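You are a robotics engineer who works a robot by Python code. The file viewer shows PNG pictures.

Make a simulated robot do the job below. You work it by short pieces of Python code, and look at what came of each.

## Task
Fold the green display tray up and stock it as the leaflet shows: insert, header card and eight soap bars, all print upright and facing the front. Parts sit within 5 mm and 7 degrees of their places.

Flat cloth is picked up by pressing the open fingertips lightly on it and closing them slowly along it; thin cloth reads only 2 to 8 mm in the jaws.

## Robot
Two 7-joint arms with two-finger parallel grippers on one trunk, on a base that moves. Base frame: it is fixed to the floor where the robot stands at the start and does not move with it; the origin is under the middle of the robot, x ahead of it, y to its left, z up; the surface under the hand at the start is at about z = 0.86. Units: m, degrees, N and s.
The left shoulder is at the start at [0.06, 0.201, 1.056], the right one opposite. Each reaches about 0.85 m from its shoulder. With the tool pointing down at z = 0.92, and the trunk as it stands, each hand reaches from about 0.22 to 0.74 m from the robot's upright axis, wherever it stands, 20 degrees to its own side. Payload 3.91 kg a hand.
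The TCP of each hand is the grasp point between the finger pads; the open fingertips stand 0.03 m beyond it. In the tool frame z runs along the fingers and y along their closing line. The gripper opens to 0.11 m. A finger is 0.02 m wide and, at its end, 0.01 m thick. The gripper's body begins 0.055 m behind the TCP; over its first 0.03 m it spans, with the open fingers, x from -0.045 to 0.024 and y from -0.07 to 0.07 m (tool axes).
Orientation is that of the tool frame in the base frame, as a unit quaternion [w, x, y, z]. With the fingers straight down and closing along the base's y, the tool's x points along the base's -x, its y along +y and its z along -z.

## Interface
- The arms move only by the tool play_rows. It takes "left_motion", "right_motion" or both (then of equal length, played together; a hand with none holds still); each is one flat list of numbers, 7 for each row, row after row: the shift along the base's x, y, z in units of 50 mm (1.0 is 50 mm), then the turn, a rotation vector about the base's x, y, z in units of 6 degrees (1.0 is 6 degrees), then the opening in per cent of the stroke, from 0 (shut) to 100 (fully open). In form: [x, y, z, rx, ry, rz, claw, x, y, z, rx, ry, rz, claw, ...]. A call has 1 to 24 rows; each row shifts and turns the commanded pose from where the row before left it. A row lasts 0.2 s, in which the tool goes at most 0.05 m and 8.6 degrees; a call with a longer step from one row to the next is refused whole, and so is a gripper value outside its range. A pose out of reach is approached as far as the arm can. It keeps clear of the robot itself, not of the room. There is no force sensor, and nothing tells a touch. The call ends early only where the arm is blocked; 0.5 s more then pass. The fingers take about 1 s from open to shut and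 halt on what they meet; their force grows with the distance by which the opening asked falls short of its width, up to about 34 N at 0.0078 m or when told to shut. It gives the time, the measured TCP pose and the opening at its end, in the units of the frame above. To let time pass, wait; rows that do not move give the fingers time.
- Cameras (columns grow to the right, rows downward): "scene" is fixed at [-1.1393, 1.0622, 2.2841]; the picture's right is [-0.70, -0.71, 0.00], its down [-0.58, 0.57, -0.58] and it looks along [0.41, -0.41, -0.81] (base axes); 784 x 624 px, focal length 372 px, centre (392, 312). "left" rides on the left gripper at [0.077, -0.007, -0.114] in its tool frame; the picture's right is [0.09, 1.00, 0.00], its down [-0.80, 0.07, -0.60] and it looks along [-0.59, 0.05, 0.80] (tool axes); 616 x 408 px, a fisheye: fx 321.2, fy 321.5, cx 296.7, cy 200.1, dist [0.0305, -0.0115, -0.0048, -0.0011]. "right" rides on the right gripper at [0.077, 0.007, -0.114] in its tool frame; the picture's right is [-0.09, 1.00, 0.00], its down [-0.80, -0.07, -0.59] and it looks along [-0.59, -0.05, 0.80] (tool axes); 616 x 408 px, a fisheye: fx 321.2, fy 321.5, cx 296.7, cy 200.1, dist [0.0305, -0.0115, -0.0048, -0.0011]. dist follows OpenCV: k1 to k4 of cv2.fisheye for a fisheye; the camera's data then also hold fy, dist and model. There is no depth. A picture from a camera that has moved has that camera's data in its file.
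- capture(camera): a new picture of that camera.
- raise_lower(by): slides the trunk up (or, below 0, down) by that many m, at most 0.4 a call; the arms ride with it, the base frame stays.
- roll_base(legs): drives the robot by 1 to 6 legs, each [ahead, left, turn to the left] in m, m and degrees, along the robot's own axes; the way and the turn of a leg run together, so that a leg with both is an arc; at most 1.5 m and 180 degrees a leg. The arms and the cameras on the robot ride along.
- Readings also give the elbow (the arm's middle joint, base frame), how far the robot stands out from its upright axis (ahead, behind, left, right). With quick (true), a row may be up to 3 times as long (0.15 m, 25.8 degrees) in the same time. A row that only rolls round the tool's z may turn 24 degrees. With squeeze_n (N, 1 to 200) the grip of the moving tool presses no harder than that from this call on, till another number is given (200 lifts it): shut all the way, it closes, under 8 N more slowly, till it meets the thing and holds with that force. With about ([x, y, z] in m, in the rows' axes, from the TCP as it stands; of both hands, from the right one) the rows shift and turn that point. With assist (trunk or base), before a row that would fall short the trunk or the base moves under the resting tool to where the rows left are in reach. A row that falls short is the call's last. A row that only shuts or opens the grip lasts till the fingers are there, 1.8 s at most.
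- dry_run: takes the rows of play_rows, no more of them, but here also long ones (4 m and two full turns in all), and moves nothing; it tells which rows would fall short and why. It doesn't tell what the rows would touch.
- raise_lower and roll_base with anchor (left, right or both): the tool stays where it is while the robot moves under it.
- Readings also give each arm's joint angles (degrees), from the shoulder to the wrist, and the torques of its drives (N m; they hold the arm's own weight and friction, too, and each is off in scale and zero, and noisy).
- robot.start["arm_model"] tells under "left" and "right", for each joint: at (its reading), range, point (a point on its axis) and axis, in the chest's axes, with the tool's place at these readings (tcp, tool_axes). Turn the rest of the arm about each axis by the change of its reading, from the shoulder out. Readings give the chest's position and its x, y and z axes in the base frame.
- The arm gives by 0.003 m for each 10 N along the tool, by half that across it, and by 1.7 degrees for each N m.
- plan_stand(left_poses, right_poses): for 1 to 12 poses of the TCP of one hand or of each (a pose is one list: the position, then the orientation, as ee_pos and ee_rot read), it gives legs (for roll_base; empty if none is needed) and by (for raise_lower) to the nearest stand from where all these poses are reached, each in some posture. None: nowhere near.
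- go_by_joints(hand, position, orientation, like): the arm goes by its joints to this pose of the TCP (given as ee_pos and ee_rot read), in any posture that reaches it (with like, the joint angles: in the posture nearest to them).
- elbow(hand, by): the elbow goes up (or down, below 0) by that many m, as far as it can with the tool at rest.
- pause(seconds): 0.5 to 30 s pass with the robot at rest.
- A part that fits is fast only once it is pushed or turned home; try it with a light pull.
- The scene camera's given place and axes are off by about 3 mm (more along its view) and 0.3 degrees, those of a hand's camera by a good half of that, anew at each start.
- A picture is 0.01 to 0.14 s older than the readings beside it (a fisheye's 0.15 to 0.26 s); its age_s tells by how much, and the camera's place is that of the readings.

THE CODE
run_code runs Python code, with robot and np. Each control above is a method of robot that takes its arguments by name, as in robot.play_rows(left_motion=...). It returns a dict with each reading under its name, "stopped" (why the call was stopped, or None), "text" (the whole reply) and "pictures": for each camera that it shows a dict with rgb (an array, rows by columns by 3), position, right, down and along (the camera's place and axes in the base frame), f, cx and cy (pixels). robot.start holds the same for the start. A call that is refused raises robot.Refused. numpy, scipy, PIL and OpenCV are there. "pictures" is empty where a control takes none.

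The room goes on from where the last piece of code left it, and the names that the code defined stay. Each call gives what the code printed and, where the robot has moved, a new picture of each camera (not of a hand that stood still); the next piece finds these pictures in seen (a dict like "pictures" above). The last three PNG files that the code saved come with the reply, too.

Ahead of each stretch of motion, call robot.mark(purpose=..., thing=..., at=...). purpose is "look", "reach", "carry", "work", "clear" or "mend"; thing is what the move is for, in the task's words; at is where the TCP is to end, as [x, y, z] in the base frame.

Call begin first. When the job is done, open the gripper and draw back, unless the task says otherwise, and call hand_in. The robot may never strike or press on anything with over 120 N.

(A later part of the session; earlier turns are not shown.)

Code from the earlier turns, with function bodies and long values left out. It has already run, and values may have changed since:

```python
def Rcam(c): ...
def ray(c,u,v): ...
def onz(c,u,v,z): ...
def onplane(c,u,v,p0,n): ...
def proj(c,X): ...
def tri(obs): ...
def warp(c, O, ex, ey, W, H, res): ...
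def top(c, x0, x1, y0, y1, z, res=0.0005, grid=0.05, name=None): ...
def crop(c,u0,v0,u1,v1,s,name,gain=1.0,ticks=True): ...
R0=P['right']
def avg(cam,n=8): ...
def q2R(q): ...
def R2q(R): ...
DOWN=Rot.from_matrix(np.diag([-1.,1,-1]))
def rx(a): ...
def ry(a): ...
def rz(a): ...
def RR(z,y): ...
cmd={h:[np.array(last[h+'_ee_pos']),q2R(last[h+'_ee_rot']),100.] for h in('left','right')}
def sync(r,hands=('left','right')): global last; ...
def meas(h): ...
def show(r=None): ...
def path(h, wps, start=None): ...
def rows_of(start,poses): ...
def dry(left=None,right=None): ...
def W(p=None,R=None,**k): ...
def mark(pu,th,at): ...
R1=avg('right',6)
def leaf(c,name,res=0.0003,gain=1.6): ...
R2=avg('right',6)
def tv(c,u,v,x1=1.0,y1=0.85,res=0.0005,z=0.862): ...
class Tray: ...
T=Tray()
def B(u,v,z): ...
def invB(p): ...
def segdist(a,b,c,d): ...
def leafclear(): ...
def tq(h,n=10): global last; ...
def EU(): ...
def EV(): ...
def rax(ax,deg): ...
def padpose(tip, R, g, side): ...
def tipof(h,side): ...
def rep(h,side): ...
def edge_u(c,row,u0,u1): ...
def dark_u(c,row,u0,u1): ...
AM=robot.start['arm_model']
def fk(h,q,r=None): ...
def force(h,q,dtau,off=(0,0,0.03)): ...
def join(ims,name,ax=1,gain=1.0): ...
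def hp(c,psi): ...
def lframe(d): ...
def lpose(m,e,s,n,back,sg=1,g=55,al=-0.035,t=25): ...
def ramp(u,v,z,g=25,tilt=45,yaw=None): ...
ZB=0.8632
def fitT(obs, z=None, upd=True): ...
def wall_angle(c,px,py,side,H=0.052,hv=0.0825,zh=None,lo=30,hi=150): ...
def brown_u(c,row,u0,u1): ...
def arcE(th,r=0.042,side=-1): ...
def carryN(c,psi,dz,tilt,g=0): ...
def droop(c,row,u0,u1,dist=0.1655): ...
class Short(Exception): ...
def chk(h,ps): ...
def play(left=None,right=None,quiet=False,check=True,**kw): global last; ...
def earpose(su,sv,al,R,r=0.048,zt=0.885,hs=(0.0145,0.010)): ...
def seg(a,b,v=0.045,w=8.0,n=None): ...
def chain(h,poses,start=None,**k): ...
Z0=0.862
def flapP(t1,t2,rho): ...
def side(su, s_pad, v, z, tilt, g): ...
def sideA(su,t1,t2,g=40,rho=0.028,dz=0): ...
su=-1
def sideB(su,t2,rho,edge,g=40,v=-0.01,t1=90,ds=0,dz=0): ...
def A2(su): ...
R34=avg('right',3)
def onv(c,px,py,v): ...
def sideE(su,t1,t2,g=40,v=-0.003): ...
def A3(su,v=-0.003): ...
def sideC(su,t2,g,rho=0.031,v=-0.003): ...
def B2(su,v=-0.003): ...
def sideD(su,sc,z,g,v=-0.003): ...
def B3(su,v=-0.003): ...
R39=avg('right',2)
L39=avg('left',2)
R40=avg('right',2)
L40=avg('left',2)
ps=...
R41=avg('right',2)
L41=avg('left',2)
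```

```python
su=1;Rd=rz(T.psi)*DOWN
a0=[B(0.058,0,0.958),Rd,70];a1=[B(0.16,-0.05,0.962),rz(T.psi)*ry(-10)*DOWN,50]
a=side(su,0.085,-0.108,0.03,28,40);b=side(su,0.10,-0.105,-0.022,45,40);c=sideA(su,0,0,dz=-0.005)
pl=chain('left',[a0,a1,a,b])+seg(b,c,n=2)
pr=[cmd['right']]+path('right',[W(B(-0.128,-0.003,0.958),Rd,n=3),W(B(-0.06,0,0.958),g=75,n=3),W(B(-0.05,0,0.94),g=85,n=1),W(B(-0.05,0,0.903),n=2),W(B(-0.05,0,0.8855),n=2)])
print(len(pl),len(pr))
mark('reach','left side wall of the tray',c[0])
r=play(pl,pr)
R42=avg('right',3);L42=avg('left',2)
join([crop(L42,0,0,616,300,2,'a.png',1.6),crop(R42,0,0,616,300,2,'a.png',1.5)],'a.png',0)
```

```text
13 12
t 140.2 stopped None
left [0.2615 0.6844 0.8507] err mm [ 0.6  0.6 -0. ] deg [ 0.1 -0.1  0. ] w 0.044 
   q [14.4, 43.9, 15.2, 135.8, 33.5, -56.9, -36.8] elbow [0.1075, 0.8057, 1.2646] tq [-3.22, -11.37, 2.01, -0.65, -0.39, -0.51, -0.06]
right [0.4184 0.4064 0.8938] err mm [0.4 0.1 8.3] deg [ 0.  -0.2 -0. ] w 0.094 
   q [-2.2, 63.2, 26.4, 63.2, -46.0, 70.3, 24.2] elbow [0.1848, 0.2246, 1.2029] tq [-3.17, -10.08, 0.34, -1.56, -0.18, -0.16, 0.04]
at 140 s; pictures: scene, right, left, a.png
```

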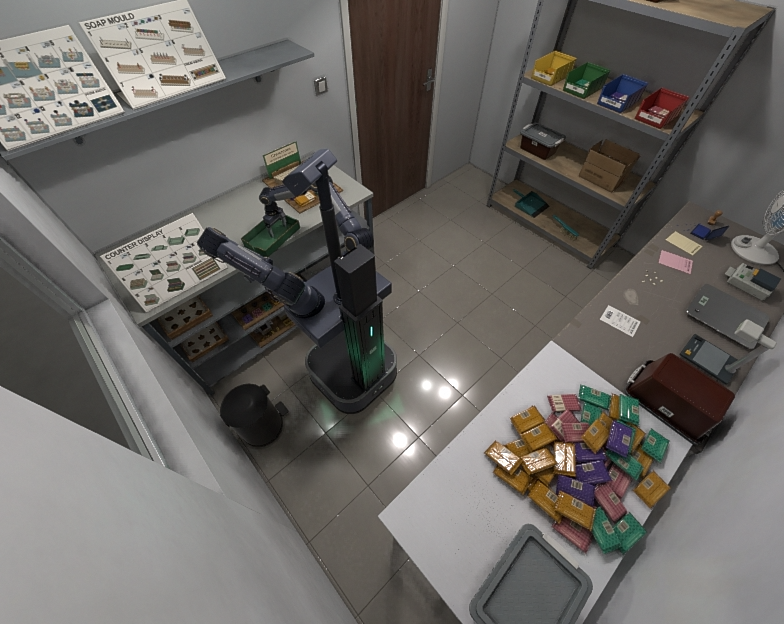

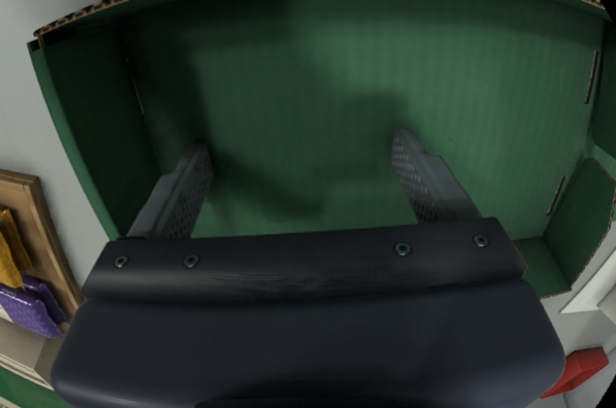

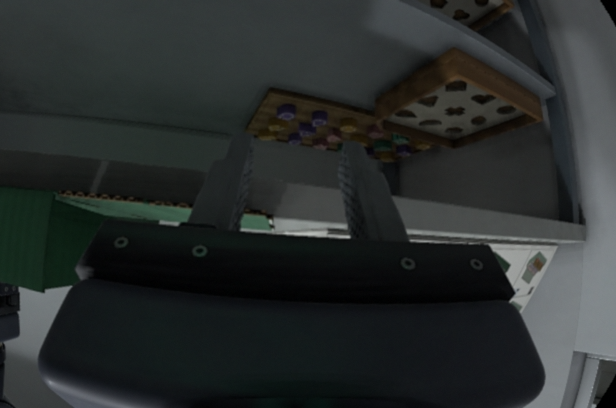

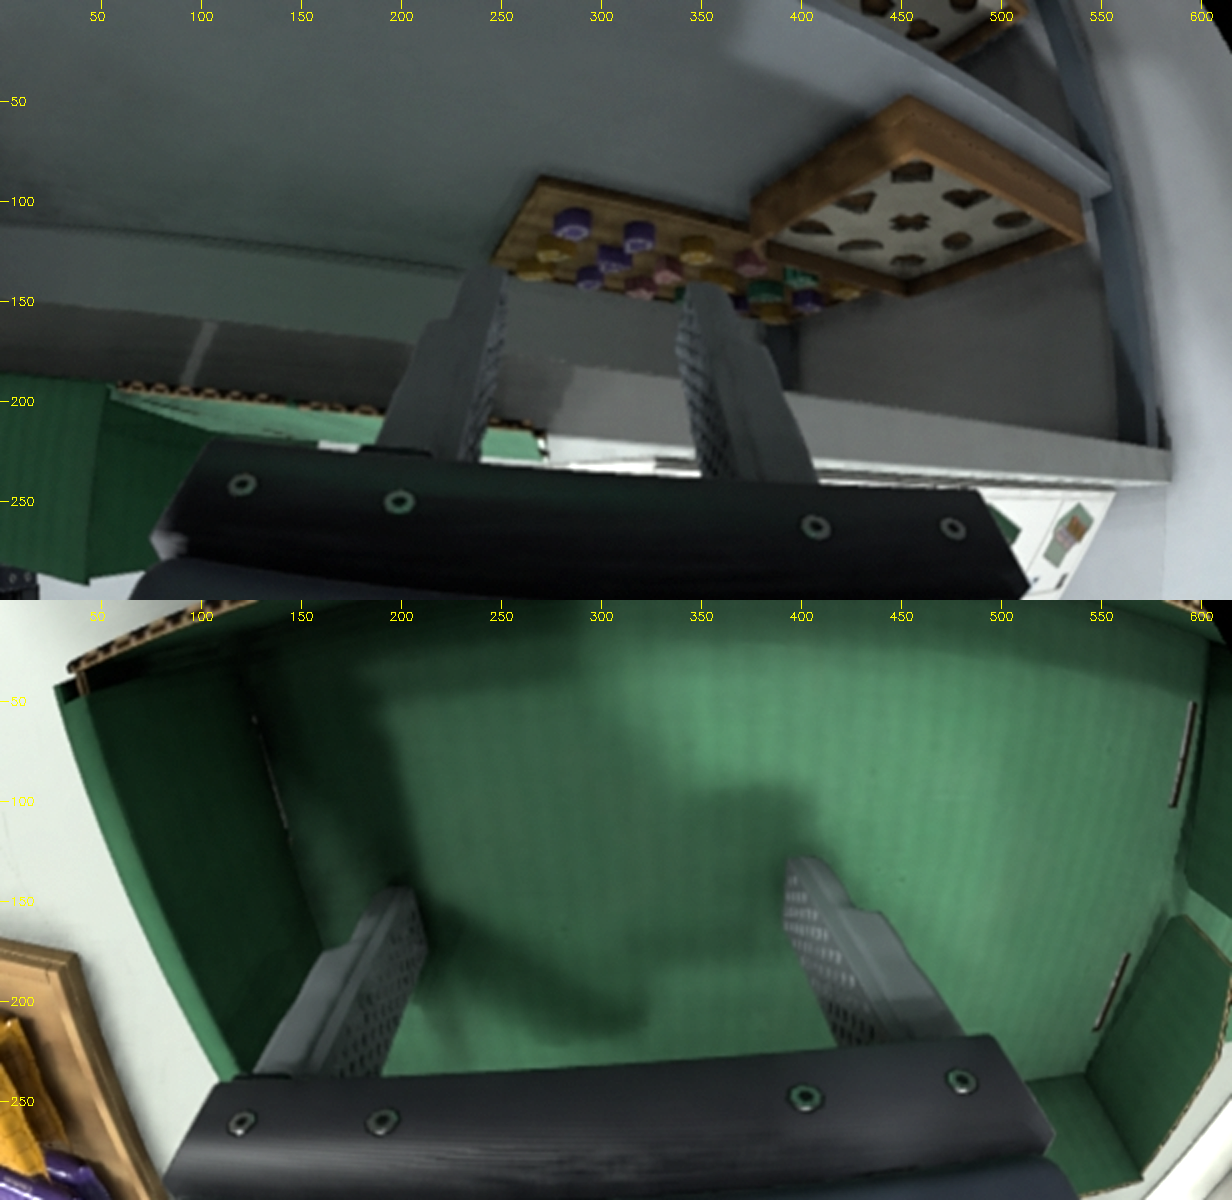

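```python
A1=[sideA(su,*t) for t in[(2,10),(8,18),(18,22),(30,24),(42,25),(54,25),(64,25),(72,25)]]
zA=flapP(72,25,0.028)[1]-0.026
A1+=[side(su,0.019,-0.065,zA+0.002,45,40),side(su,0.012,-0.065,zA+0.003,45,40)]
mark('work','left side wall of the tray',A1[-1][0])
r=play(chain('left',A1),quiet=True)
R43=avg('right',2);L43=avg('left',2)
bk=[side(su,0.04,-0.066,zA,45,40),side(su,0.07,-0.064,zA,42,40),side(su,0.092,-0.045,0.066,25,40),side(su,0.092,-0.003,0.076,0,40)]
mark('reach','left inner flap of the tray',bk[-1][0])
r=play(chain('left',bk,w=8.4))
R44=avg('right',2);L44=avg('left',2)
join([crop(L43,0,0,616,240,2,'a.png',1.6),crop(L44,0,0,616,240,2,'a.png',1.6),crop(R44,0,0,616,300,2,'a.png',1.5)],'a.png',0)
```

```text
t 145.0 stopped None
left [0.3433 0.6954 0.9674] err mm [-0.7  0.9 -0.6] deg [-0.3 -0.2  0.3] w 0.0438 
   q [15.7, 37.1, 27.0, 86.1, 140.9, -67.7, -141.8] elbow [0.0775, 0.8118, 1.2888] tq [-4.29, -13.82, 3.26, -5.13, 0.01, 0.08, -0.03]
right [0.4209 0.4069 0.8923] err mm [2.9 0.6 6.8] deg [ 0.  -0.3 -0.7] w 0.0938 
   q [-2.3, 63.1, 26.3, 63.0, -45.9, 70.1, 24.7] elbow [0.1835, 0.2272, 1.2033] tq [-3.04, -9.44, 0.39, 0.08, 0.03, 0.35, -0.23]
at 145 s; pictures: scene, left, a.png
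```

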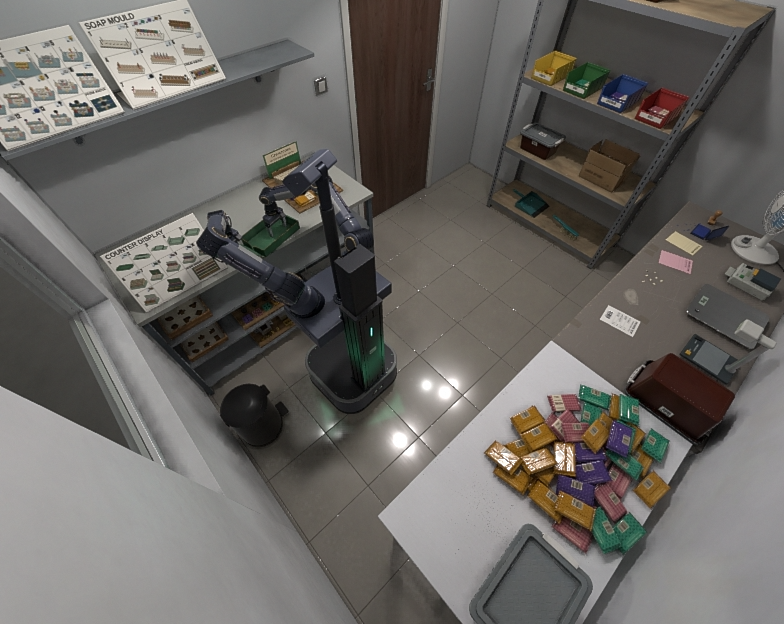

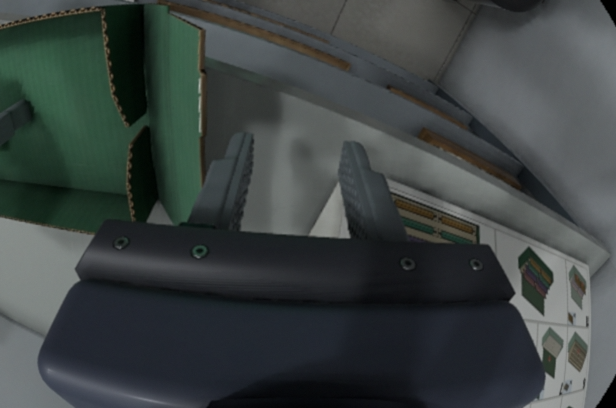

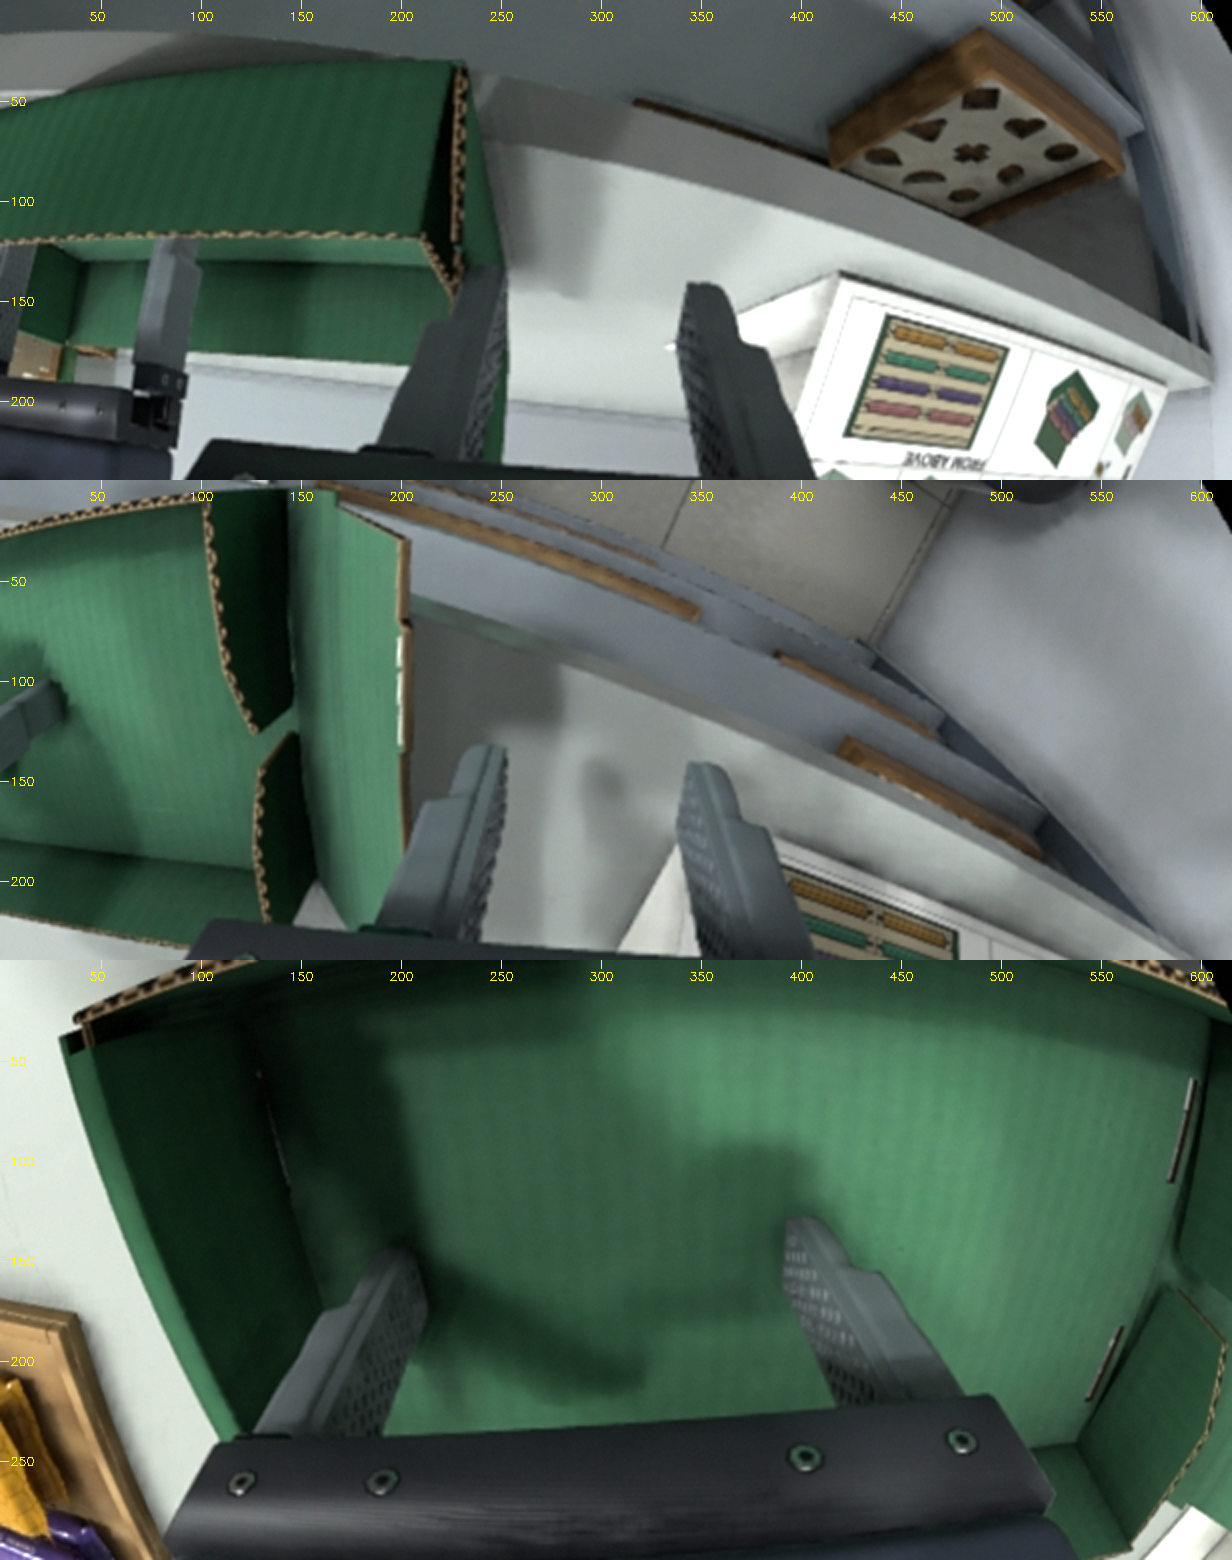

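```python
fitT([(R44,596,59,(0.1275,-0.0608)),(R44,584.5,110,(0.1275,-0.0268)),(R44,559.5,183,(0.1275,0.0268)),(R44,543.5,220,(0.1275,0.0608)),(R44,144,112,(-0.1245,-0.0268))],z=0.8627)
print('F corner by left cam',invB(onz(L44,102,10,0.9135)),'far corner floor',invB(onz(L44,127,194,ZB)))
def flapend(c,px,py,Rr=0.1085):
    d=ray(c,px,py);ts=np.linspace(0.05,0.3,2000);X=np.array([invB(c['position']+t*d) for t in ts]);s=abs(X[:,0])-0.1335;z=X[:,2]-Z0
    i=np.where(np.hypot(s,z)<Rr)[0][0];return s[i],z[i],X[i,1]
print(flapend(L44,203,150),flapend(L44,203,30))
```

```text
fit [ 0.4079  0.4566 11.1217] res mm [ 0.2 -0.1  0.4 -0.6 -0.7 -1.1  0.1 -1.4  0.1  3.1]
F corner by left cam [ 0.131  -0.0819  0.9135] far corner floor [0.1037 0.0826 0.8632]
(np.float64(0.0677360329189963), np.float64(0.08473419257006853), np.float64(-0.017764165031668343)) (np.float64(0.06686660346882164), np.float64(0.08543443990643607), np.float64(-0.07491801619765436))
at 145 s; pictures: none, as the robot has not moved
```

```python
ps=[sideE(su,48,4),sideE(su,52,9)]+A3(su)
mark('work','left inner flap of the tray',ps[-1][0])
r=play(chain('left',ps,v=0.02))
R45=avg('right',2);L45=avg('left',2)
join([crop(L45,0,0,616,240,2,'a.png',1.6),crop(R45,0,0,616,300,2,'a.png',1.5)],'a.png',0)
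```

```text
t 148.0 stopped None
left [0.3818 0.5748 0.9491] err mm [-0.   1.  -0.6] deg [-0.1 -0.4  0. ] w 0.0435 
   q [1.9, 50.7, 28.0, 74.6, 136.8, -71.4, -132.1] elbow [0.1426, 0.7502, 1.2531] tq [-5.3, -14.46, 4.0, -3.93, 0.28, 0.52, -0.03]
right [0.4209 0.4069 0.8923] err mm [2.9 0.6 6.8] deg [ 0.  -0.3 -0.6] w 0.0938 
   q [-2.3, 63.2, 26.3, 63.0, -46.0, 70.1, 24.6] elbow [0.1835, 0.2272, 1.2033] tq [-2.85, -9.58, 0.18, 0.1, -0.02, 0.3, -0.2]
at 148 s; pictures: scene, left, a.png
```

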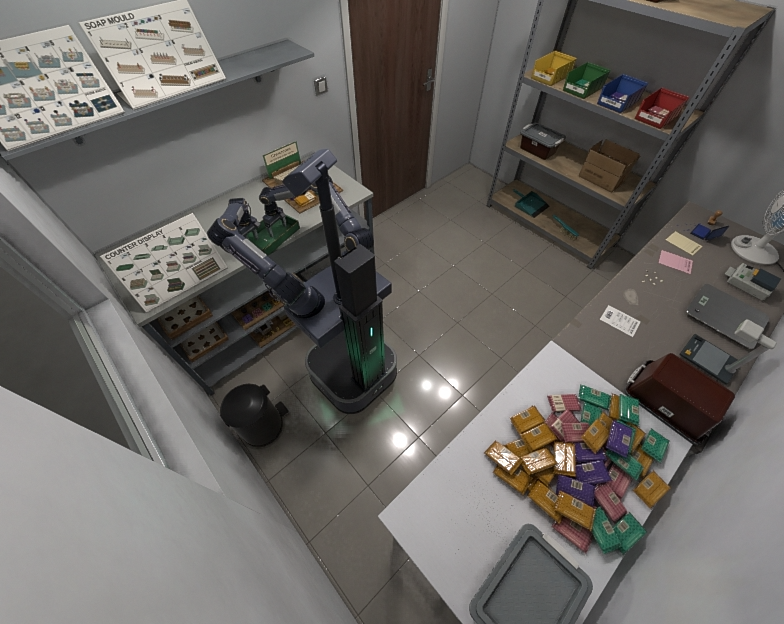

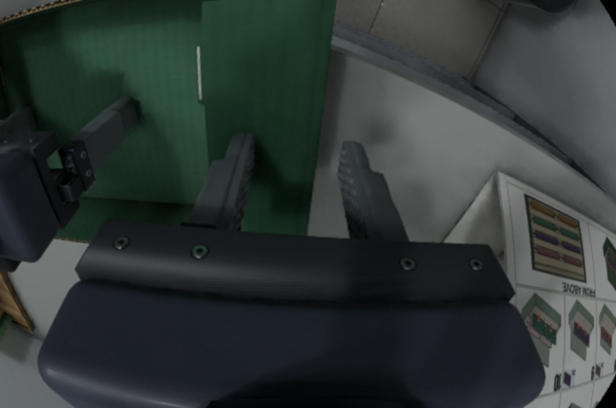

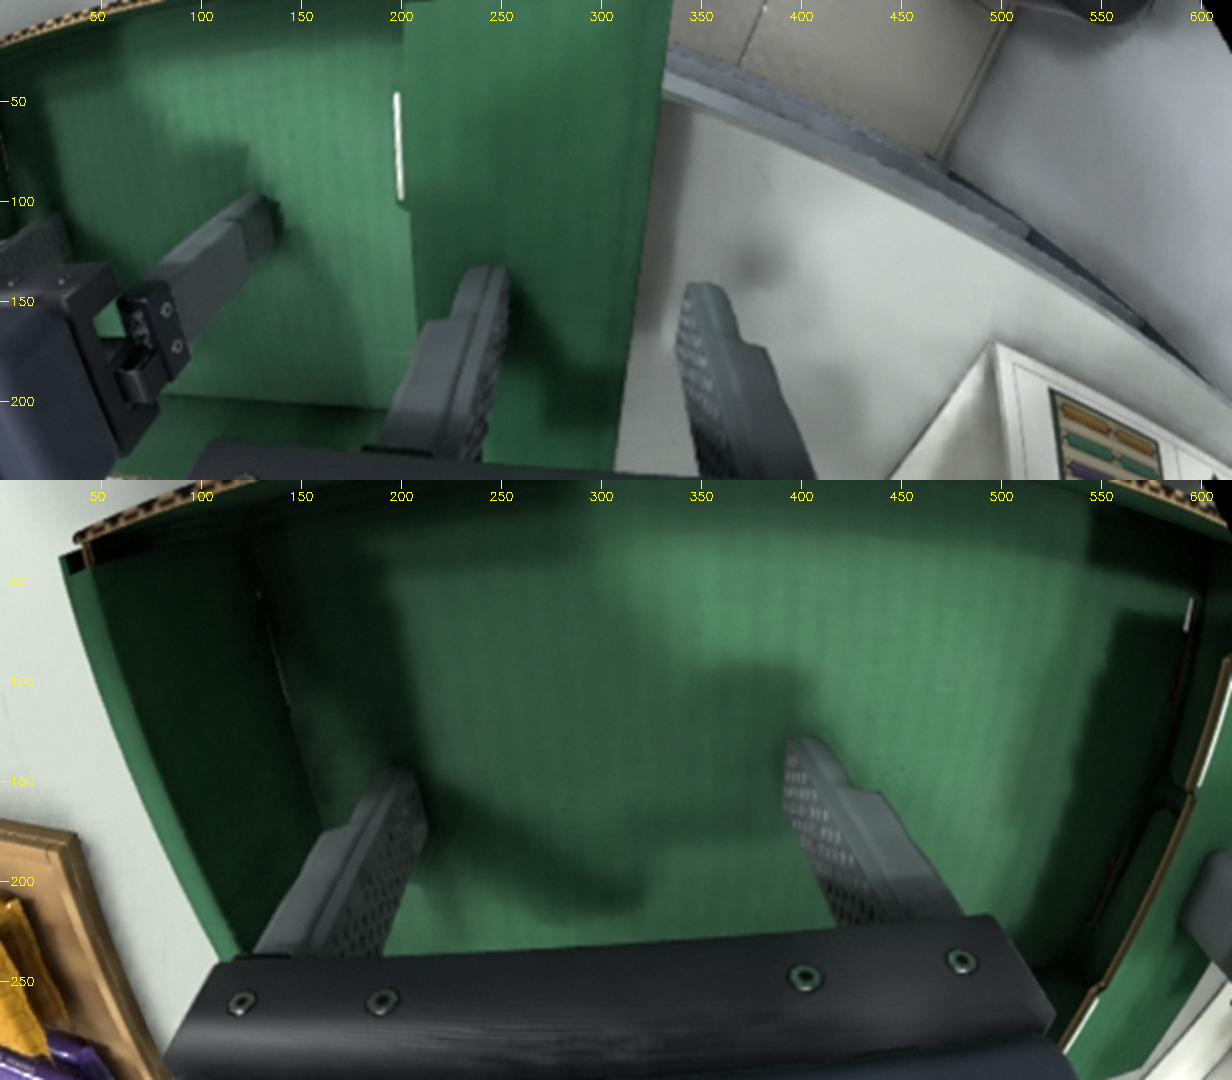

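```python
T.c=T.c-0.0022*EU()[:2]
ps=[sideC(su,102,40),sideC(su,114,39),sideC(su,126,34),sideC(su,137,30),sideD(su,-0.0135,0.026,30),sideD(su,-0.0135,0.018,30),sideD(su,-0.0135,0.010,30),sideD(su,-0.0135,0.004,30)]
ps[1][2]=40
mark('work','left inner flap of the tray',ps[-1][0])
r=play(ps)
R46=avg('right',2);L46=avg('left',2)
join([crop(L46,180,0,400,240,3,'a.png',1.8),crop(R46,420,0,616,300,3,'a.png',1.5)],'a.png',1)
```

```text
t 150.1 stopped None
left [0.3824 0.572  0.8981] err mm [0.2 0.4 2.1] deg [-0.1 -0.2  0.2] w 0.0334 
   q [3.0, 55.2, 26.6, 76.4, 133.7, -65.7, -130.0] elbow [0.157, 0.7485, 1.2324] tq [-4.93, -13.63, 3.71, -3.65, 0.17, 0.28, -0.12]
right [0.4209 0.4069 0.8923] err mm [2.9 0.6 6.8] deg [ 0.  -0.3 -0.6] w 0.0938 
   q [-2.3, 63.2, 26.3, 63.0, -46.0, 70.2, 24.6] elbow [0.1835, 0.2272, 1.2033] tq [-2.81, -9.73, 0.06, 0.28, 0.04, 0.35, -0.18]
at 150 s; pictures: scene, left, a.png
```

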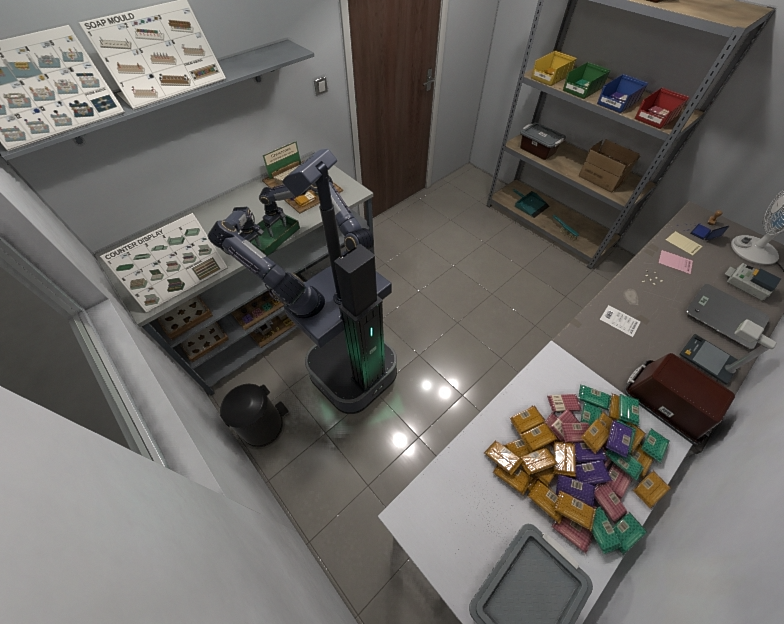

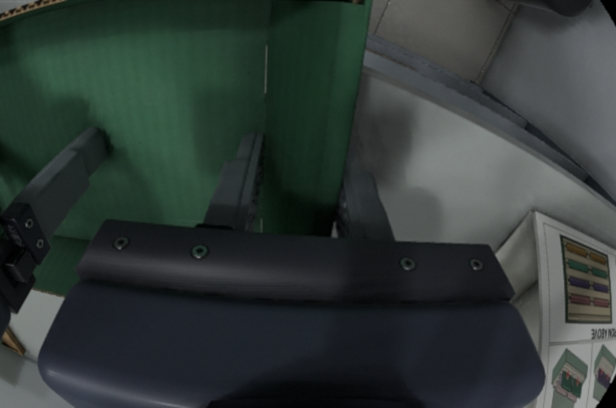

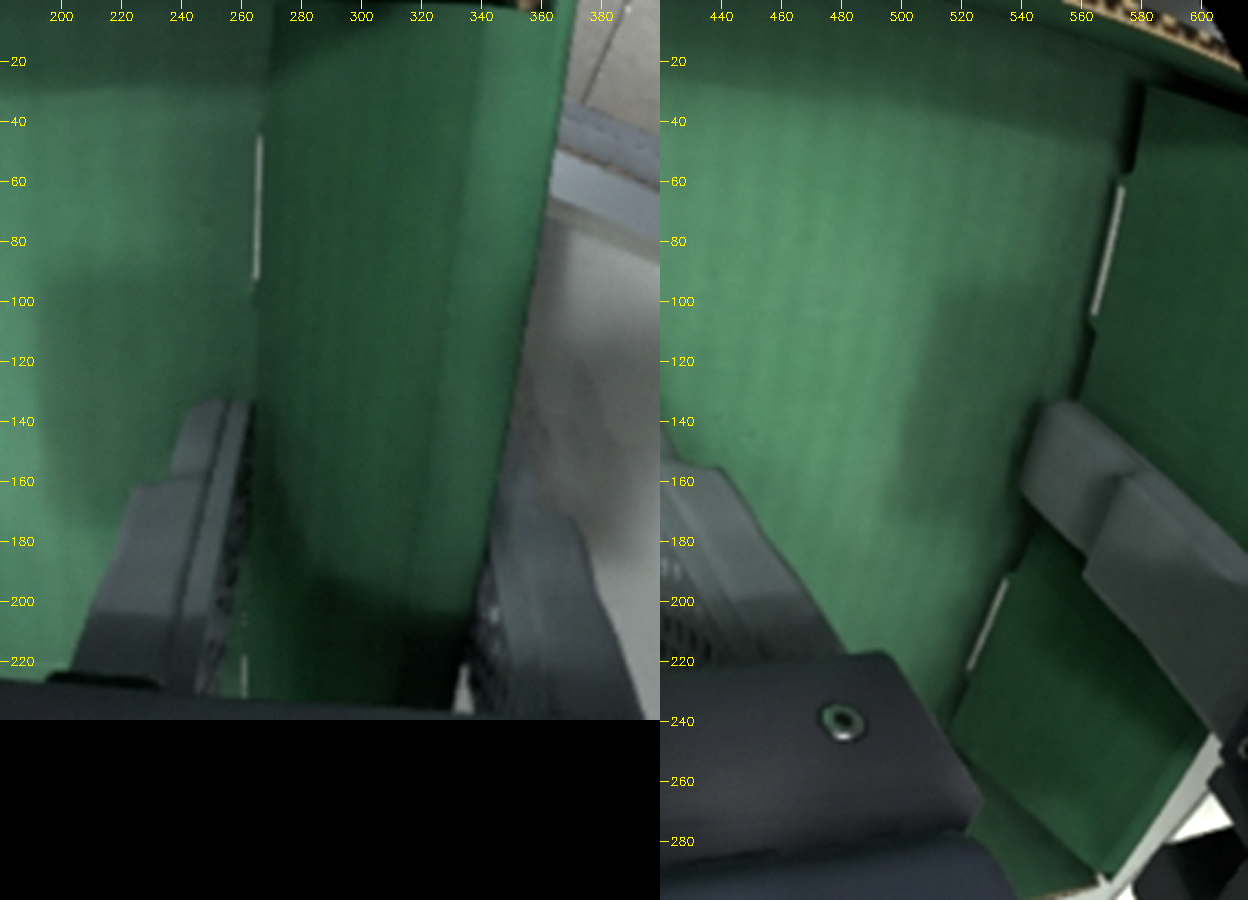

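```python
cs=avg('scene',6); cl=avg('left',4); cr=avg('right',4)
join([cl['rgb'],cr['rgb']],'a.png')
p=proj(cs,[0.5,0.3,0.86]);print(p)
crop(cs,int(p[0])-150,int(p[1])-120,int(p[0])+150,int(p[1])+100,4,'b.png')
```

```text
[285.9853 215.3557]
at 150 s; pictures: a.png, b.png
```

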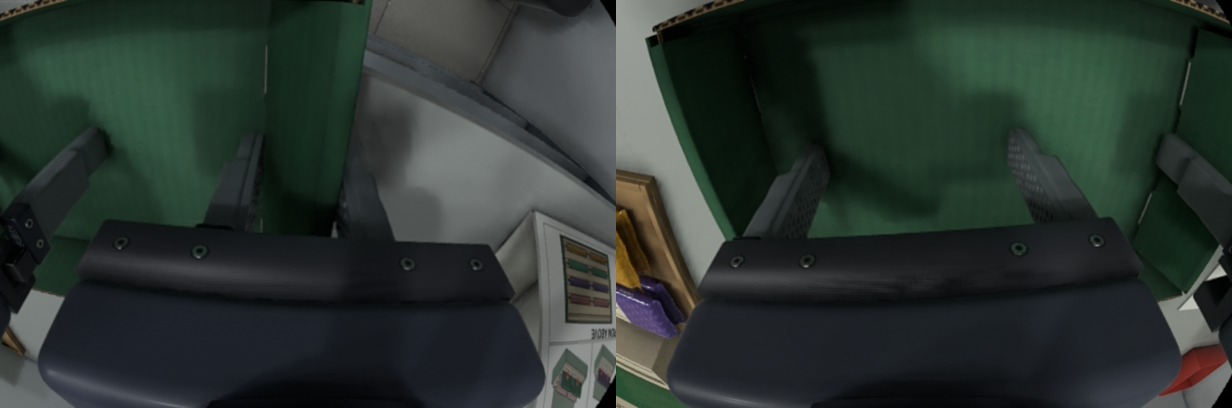

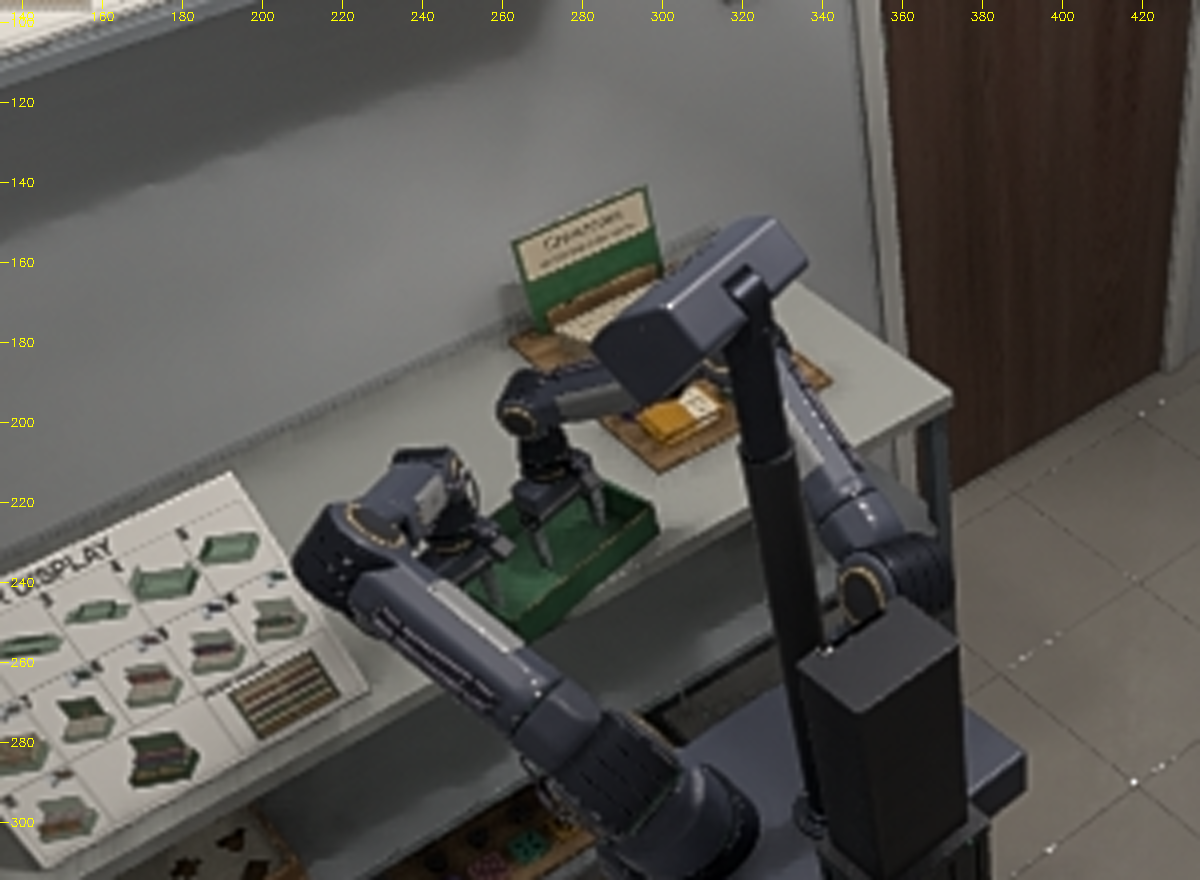

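```python
su=1
ps=[sideD(su,-0.0135,0.003,22),sideD(su,-0.012,0.003,14),sideD(su,-0.009,0.003,6),sideD(su,-0.006,0.003,0),sideD(su,-0.004,0.003,0)]+[sideD(su,-0.0035,0.003,0)]*3
mark('work','left side wall inner flap and lock tabs',ps[-1][0])
play(left=chain('left',ps,n=1))
cl=avg('left',3); cr=avg('right',3)
join([cl['rgb'],cr['rgb']],'a.png',gain=1.6)
```

```text
t 152.1 stopped None
left [0.3818 0.5829 0.8962] err mm [1.5 1.5 1.2] deg [0.  0.  0.6] w 0.0086 
   q [3.5, 54.1, 25.1, 77.4, 135.0, -64.8, -131.2] elbow [0.1528, 0.7517, 1.2346] tq [-6.78, -11.67, 3.84, -2.56, 0.57, 0.45, -0.21]
right [0.4209 0.4066 0.8923] err mm [2.9 0.3 6.8] deg [ 0.  -0.3 -0.6] w 0.0938 
   q [-2.2, 63.1, 26.3, 63.0, -46.0, 70.2, 24.5] elbow [0.1835, 0.2272, 1.2033] tq [-3.25, -9.4, 0.59, 0.16, 0.16, 0.14, -0.2]
at 152 s; pictures: scene, left, a.png
```

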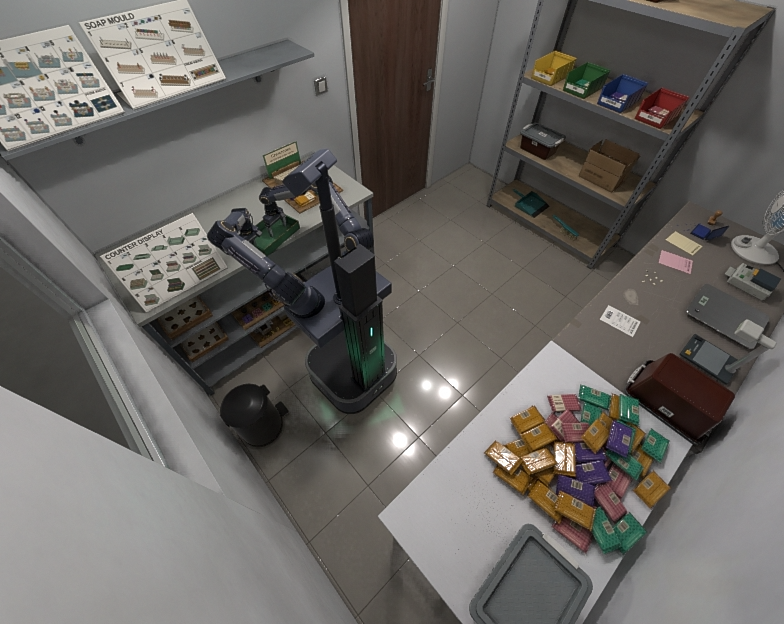

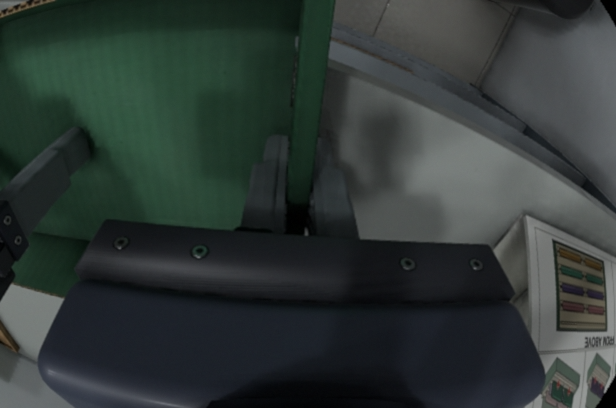

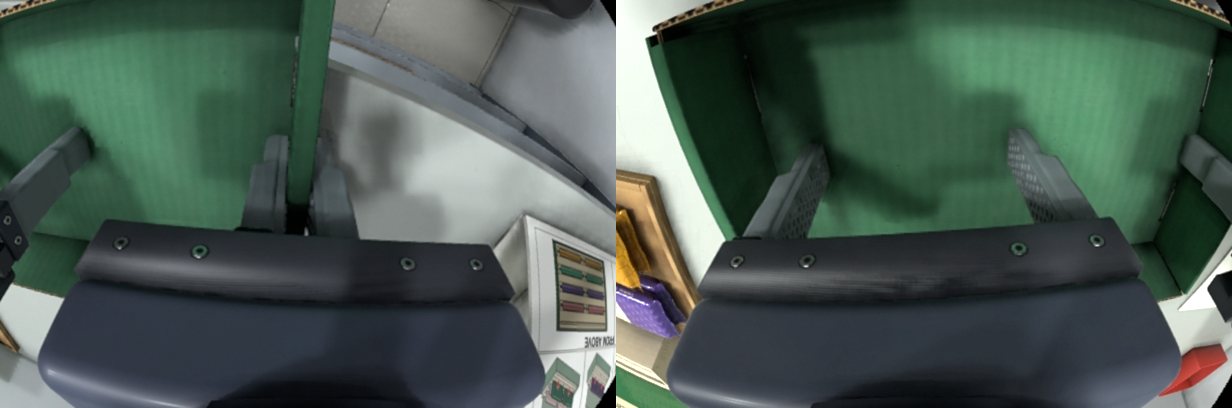

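```python
cr=avg('right',8)
a=crop(cr,510,10,616,300,4,'t.png',gain=2.5); b=crop(cr,80,10,200,300,4,'t.png',gain=3.5)
join([b,a],'a.png')
```

```text
at 152 s; pictures: t.png, a.png
```

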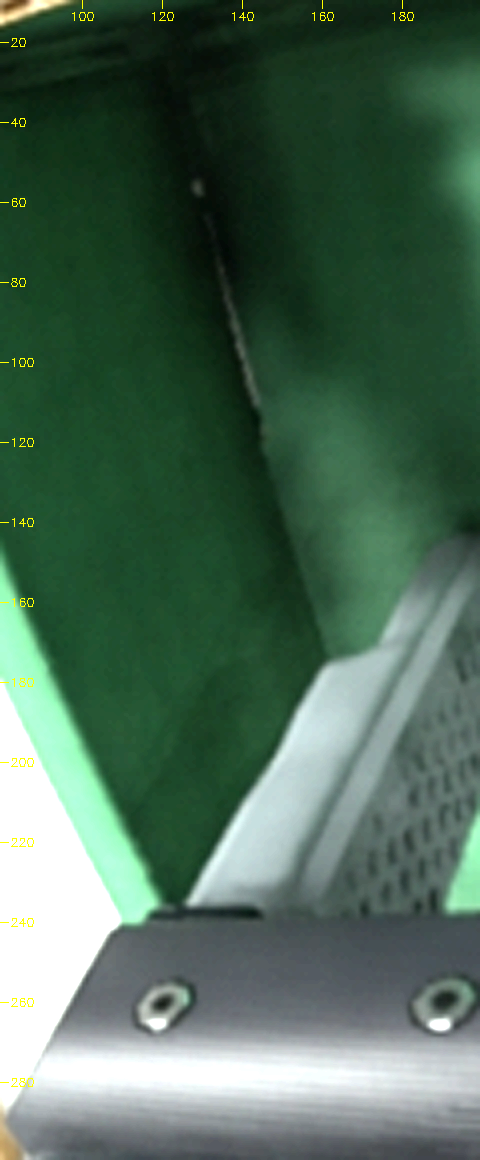

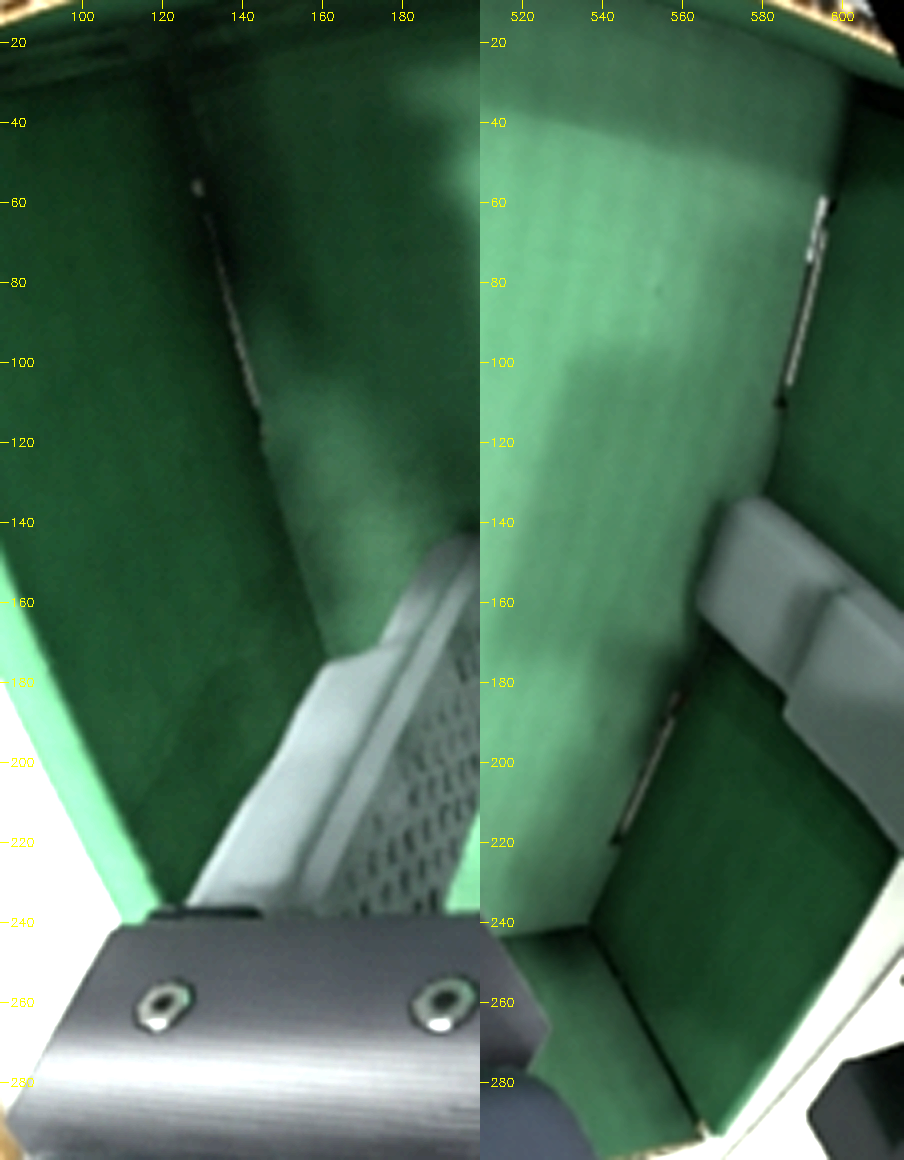

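```python
pics={k:v for k,v in list(globals().items()) if isinstance(v,dict) and 'rgb' in v}
for k,v in pics.items():
    print(k,v['rgb'].shape,np.round(v['position'],3),np.round(v['along'],2))
print(AM['right'].keys()); print(AM['right']['range'],AM['left']['range'])
print(np.round(AM['right']['point'],3),np.round(AM['right']['axis'],2),AM['right']['at'],AM['right']['tcp'])
join([np.concatenate([R0['rgb'],R1['rgb']],1),np.concatenate([R2['rgb'],R34['rgb']],1)],'a.png',ax=0,gain=1.3)
```

```text
S0 (624, 784, 3) [-1.139  1.062  2.284] [ 0.41 -0.41 -0.81]
L0 (408, 616, 3) [0.313 0.266 1.308] [ 0.59  0.05 -0.8 ]
R0 (408, 616, 3) [ 0.298 -0.025  1.233] [ 0.59 -0.05 -0.8 ]
SA (624, 784, 3) [-1.139  1.062  2.284] [ 0.41 -0.41 -0.81]
L1 (408, 616, 3) [0.355 0.733 1.311] [ 0.59  0.05 -0.81]
R1 (408, 616, 3) [0.342 0.444 1.234] [ 0.59 -0.05 -0.8 ]
S1 (624, 784, 3) [-1.139  1.062  2.284] [ 0.41 -0.41 -0.81]
L2 (408, 616, 3) [0.476 0.604 1.1  ] [ 0.92  0.05 -0.4 ]
R2 (408, 616, 3) [0.456 0.378 1.098] [ 0.91 -0.05 -0.4 ]
L3 (408, 616, 3) [0.715 0.641 1.02 ] [-0.11 -0.58 -0.8 ]
R3 (408, 616, 3) [0.457 0.378 1.098] [ 0.91 -0.05 -0.4 ]
L4 (408, 616, 3) [0.552 0.63  1.007] [-0.1  -0.59 -0.8 ]
R4 (408, 616, 3) [0.457 0.378 1.098] [ 0.91 -0.05 -0.4 ]
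S4 (624, 784, 3) [-1.139  1.062  2.284] [ 0.41 -0.41 -0.81]
L5 (408, 616, 3) [0.552 0.63  1.007] [-0.1  -0.59 -0.8 ]
R5 (408, 616, 3) [0.599 0.338 1.007] [ 0.19  0.56 -0.8 ]
L6 (408, 616, 3) [0.553 0.629 1.017] [-0.06 -0.6  -0.8 ]
R6 (408, 616, 3) [0.6   0.337 1.007] [ 0.2   0.56 -0.8 ]
L6b (408, 616, 3) [0.54  0.632 1.007] [-0.   -0.61 -0.79]
R6b (408, 616, 3) [0.6   0.337 1.007] [ 0.2   0.56 -0.8 ]
L7 (408, 616, 3) [0.569 0.625 1.046] [ 0.01 -0.61 -0.79]
R7 (408, 616, 3) [0.6   0.338 1.007] [ 0.2   0.56 -0.8 ]
S7 (624, 784, 3) [-1.139  1.062  2.284] [ 0.41 -0.41 -0.81]
L8 (408, 616, 3) [0.598 0.61  1.049] [-0.04 -0.6  -0.8 ]
R8 (408, 616, 3) [0.601 0.336 1.008] [ 0.2   0.56 -0.8 ]
L9 (408, 616, 3) [0.314 0.595 1.104] [ 0.88  0.05 -0.48]
R9 (408, 616, 3) [0.39  0.332 1.007] [ 0.04  0.6  -0.8 ]
S9 (624, 784, 3) [-1.139  1.062  2.284] [ 0.41 -0.41 -0.81]
L10 (408, 616, 3) [0.497 0.878 1.287] [-0.49  0.05 -0.87]
L11 (408, 616, 3) [0.479 0.915 1.244] [-0.48  0.04 -0.87]
R11 (408, 616, 3) [0.389 0.3   1.006] [ 0.04  0.6  -0.8 ]
S11 (624, 784, 3) [-1.139  1.062  2.284] [ 0.41 -0.41 -0.81]
S12 (624, 784, 3) [-1.139  1.062  2.284] [ 0.41 -0.41 -0.81]
R13 (408, 616, 3) [0.39  0.3   1.007] [ 0.04  0.6  -0.8 ]
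S13 (624, 784, 3) [-1.139  1.062  2.284] [ 0.41 -0.41 -0.81]
L14 (408, 616, 3) [0.114 0.462 0.881] [ 0.98 -0.12 -0.16]
L15 (408, 616, 3) [0.166 0.451 0.946] [ 0.98 -0.11 -0.16]
R15 (408, 616, 3) [0.391 0.299 1.007] [ 0.05  0.6  -0.8 ]
L16 (408, 616, 3) [0.11  0.46  0.946] [ 0.98 -0.12 -0.15]
R16 (408, 616, 3) [0.391 0.299 1.007] [ 0.05  0.6  -0.8 ]
L17 (408, 616, 3) [0.183 0.447 0.932] [ 0.98 -0.12 -0.15]
R17 (408, 616, 3) [0.396 0.306 1.008] [ 0.16  0.58 -0.8 ]
L18 (408, 616, 3) [0.124 0.459 0.948] [ 0.98 -0.12 -0.15]
R18 (408, 616, 3) [0.396 0.306 1.008] [ 0.16  0.58 -0.8 ]
R19 (408, 616, 3) [0.3   0.401 1.021] [ 0.15  0.57 -0.81]
L19 (408, 616, 3) [0.043 0.74  1.057] [ 0.95 -0.29 -0.15]
cl (408, 616, 3) [0.306 0.563 1.011] [ 0.57  0.17 -0.8 ]
R20 (408, 616, 3) [0.232 0.422 1.068] [ 0.22  0.56 -0.8 ]
L20 (408, 616, 3) [0.044 0.74  1.057] [ 0.95 -0.29 -0.15]
R21 (408, 616, 3) [0.46  0.543 1.019] [-0.05 -0.59 -0.8 ]
L21 (408, 616, 3) [0.044 0.74  1.057] [ 0.95 -0.29 -0.15]
R22 (408, 616, 3) [0.399 0.608 1.007] [-0.07 -0.59 -0.8 ]
L22 (408, 616, 3) [0.094 0.513 0.878] [ 0.99  0.01 -0.15]
L23 (408, 616, 3) [0.16  0.51  0.933] [ 0.99  0.01 -0.15]
R23 (408, 616, 3) [0.401 0.608 1.008] [-0.08 -0.59 -0.81]
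R24 (408, 616, 3) [0.401 0.608 1.008] [-0.08 -0.59 -0.81]
L25 (408, 616, 3) [0.267 0.573 1.03 ] [ 0.6   0.03 -0.8 ]
R25 (408, 616, 3) [0.397 0.488 1.008] [-0.08 -0.59 -0.8 ]
L26 (408, 616, 3) [0.268 0.633 1.04 ] [ 0.6   0.03 -0.8 ]
L27 (408, 616, 3) [0.342 0.634 1.044] [ 0.6   0.03 -0.8 ]
R27 (408, 616, 3) [0.397 0.488 1.008] [-0.08 -0.59 -0.8 ]
L28 (408, 616, 3) [0.302 0.516 1.008] [ 0.6   0.03 -0.8 ]
R28 (408, 616, 3) [0.402 0.308 1.032] [ 0.58 -0.08 -0.81]
R29 (408, 616, 3) [0.332 0.313 1.048] [ 0.59 -0.08 -0.81]
R30 (408, 616, 3) [0.255 0.316 1.037] [ 0.59 -0.08 -0.81]
L30 (408, 616, 3) [0.301 0.515 1.008] [ 0.6   0.03 -0.8 ]
R31 (408, 616, 3) [0.143 0.229 0.88 ] [ 0.98 -0.1  -0.15]
R32 (408, 616, 3) [0.147 0.3   0.97 ] [ 0.98 -0.1  -0.15]
L32 (408, 616, 3) [0.301 0.515 1.008] [ 0.6   0.03 -0.8 ]
R33 (408, 616, 3) [0.272 0.328 1.092] [ 0.63 -0.09 -0.77]
L33 (408, 616, 3) [0.303 0.518 1.006] [ 0.6   0.03 -0.8 ]
S33 (624, 784, 3) [-1.139  1.062  2.284] [ 0.41 -0.41 -0.81]
R34 (408, 616, 3) [0.379 0.206 1.08 ] [ 0.59  0.09 -0.8 ]
L34 (408, 616, 3) [0.319 0.477 1.006] [ 0.57  0.19 -0.8 ]
S34 (624, 784, 3) [-1.139  1.062  2.284] [ 0.41 -0.41 -0.81]
R35 (408, 616, 3) [0.356 0.326 1.066] [ 0.59  0.09 -0.8 ]
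L35 (408, 616, 3) [0.319 0.477 1.006] [ 0.57  0.19 -0.8 ]
R36 (408, 616, 3) [0.356 0.323 1.037] [ 0.59  0.09 -0.8 ]
L36 (408, 616, 3) [0.319 0.477 1.006] [ 0.57  0.19 -0.8 ]
R37 (408, 616, 3) [0.358 0.316 1.036] [ 0.59  0.1  -0.8 ]
L37 (408, 616, 3) [0.32  0.478 1.008] [ 0.57  0.19 -0.8 ]
R38 (408, 616, 3) [0.358 0.316 1.036] [ 0.59  0.1  -0.8 ]
L38 (408, 616, 3) [0.32  0.477 1.007] [ 0.57  0.19 -0.8 ]
R39 (408, 616, 3) [0.356 0.327 1.008] [ 0.59  0.09 -0.8 ]
L39 (408, 616, 3) [0.32  0.477 1.007] [ 0.57  0.19 -0.8 ]
R40 (408, 616, 3) [0.358 0.314 1.01 ] [ 0.59  0.09 -0.8 ]
L40 (408, 616, 3) [0.32  0.477 1.007] [ 0.57  0.19 -0.8 ]
R41 (408, 616, 3) [0.357 0.318 1.01 ] [ 0.59  0.09 -0.8 ]
L41 (408, 616, 3) [0.32  0.477 1.007] [ 0.57  0.19 -0.8 ]
R42 (408, 616, 3) [0.34  0.396 1.008] [ 0.59  0.09 -0.8 ]
L42 (408, 616, 3) [0.13  0.647 0.877] [ 0.95  0.29 -0.14]
R43 (408, 616, 3) [0.341 0.396 1.008] [ 0.59  0.09 -0.8 ]
L43 (408, 616, 3) [0.153 0.559 0.97 ] [ 0.95  0.29 -0.14]
R44 (408, 616, 3) [0.342 0.396 1.008] [ 0.59  0.08 -0.8 ]
L44 (408, 616, 3) [0.27  0.671 1.082] [ 0.56  0.19 -0.8 ]
R45 (408, 616, 3) [0.342 0.396 1.008] [ 0.59  0.08 -0.8 ]
L45 (408, 616, 3) [0.308 0.554 1.064] [ 0.57  0.17 -0.8 ]
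R46 (408, 616, 3) [0.342 0.396 1.008] [ 0.59  0.08 -0.8 ]
L46 (408, 616, 3) [0.309 0.551 1.012] [ 0.57  0.17 -0.8 ]
cs (624, 784, 3) [-1.139  1.062  2.284] [ 0.41 -0.41 -0.81]
cr (408, 616, 3) [0.342 0.395 1.008] [ 0.59  0.08 -0.8 ]
dict_keys(['at', 'range', 'point', 'axis', 'slides', 'tcp', 'tool_axes'])
[[-129.0, 129.0], [-84.0, 118.0], [-147.0, 147.0], [2.0, 152.0], [-164.0, 164.0], [-115.0, 115.0], [-172.0, 172.0]] [[-129.0, 129.0], [-84.0, 118.0], [-147.0, 147.0], [2.0, 152.0], [-164.0, 164.0], [-115.0, 115.0], [-172.0, 172.0]]
[[ 0.059 -0.147 -0.151]
 [ 0.058 -0.202  0.   ]
 [ 0.093 -0.223  0.093]
 [ 0.175 -0.273  0.31 ]
 [ 0.238 -0.196  0.297]
 [ 0.372 -0.034  0.269]
 [ 0.372 -0.034  0.199]] [[ 0.    0.34 -0.94]
 [-0.32  0.89  0.32]
 [ 0.34 -0.21  0.92]
 [-0.67  0.62  0.4 ]
 [ 0.63  0.76 -0.13]
 [-0.77  0.64 -0.  ]
 [ 0.    0.   -1.  ]] [-18.79, 21.4, 25.69, 93.45, -23.6, 82.44, 50.39] [0.3728, -0.0342, 0.0643]
at 152 s; pictures: a.png
```

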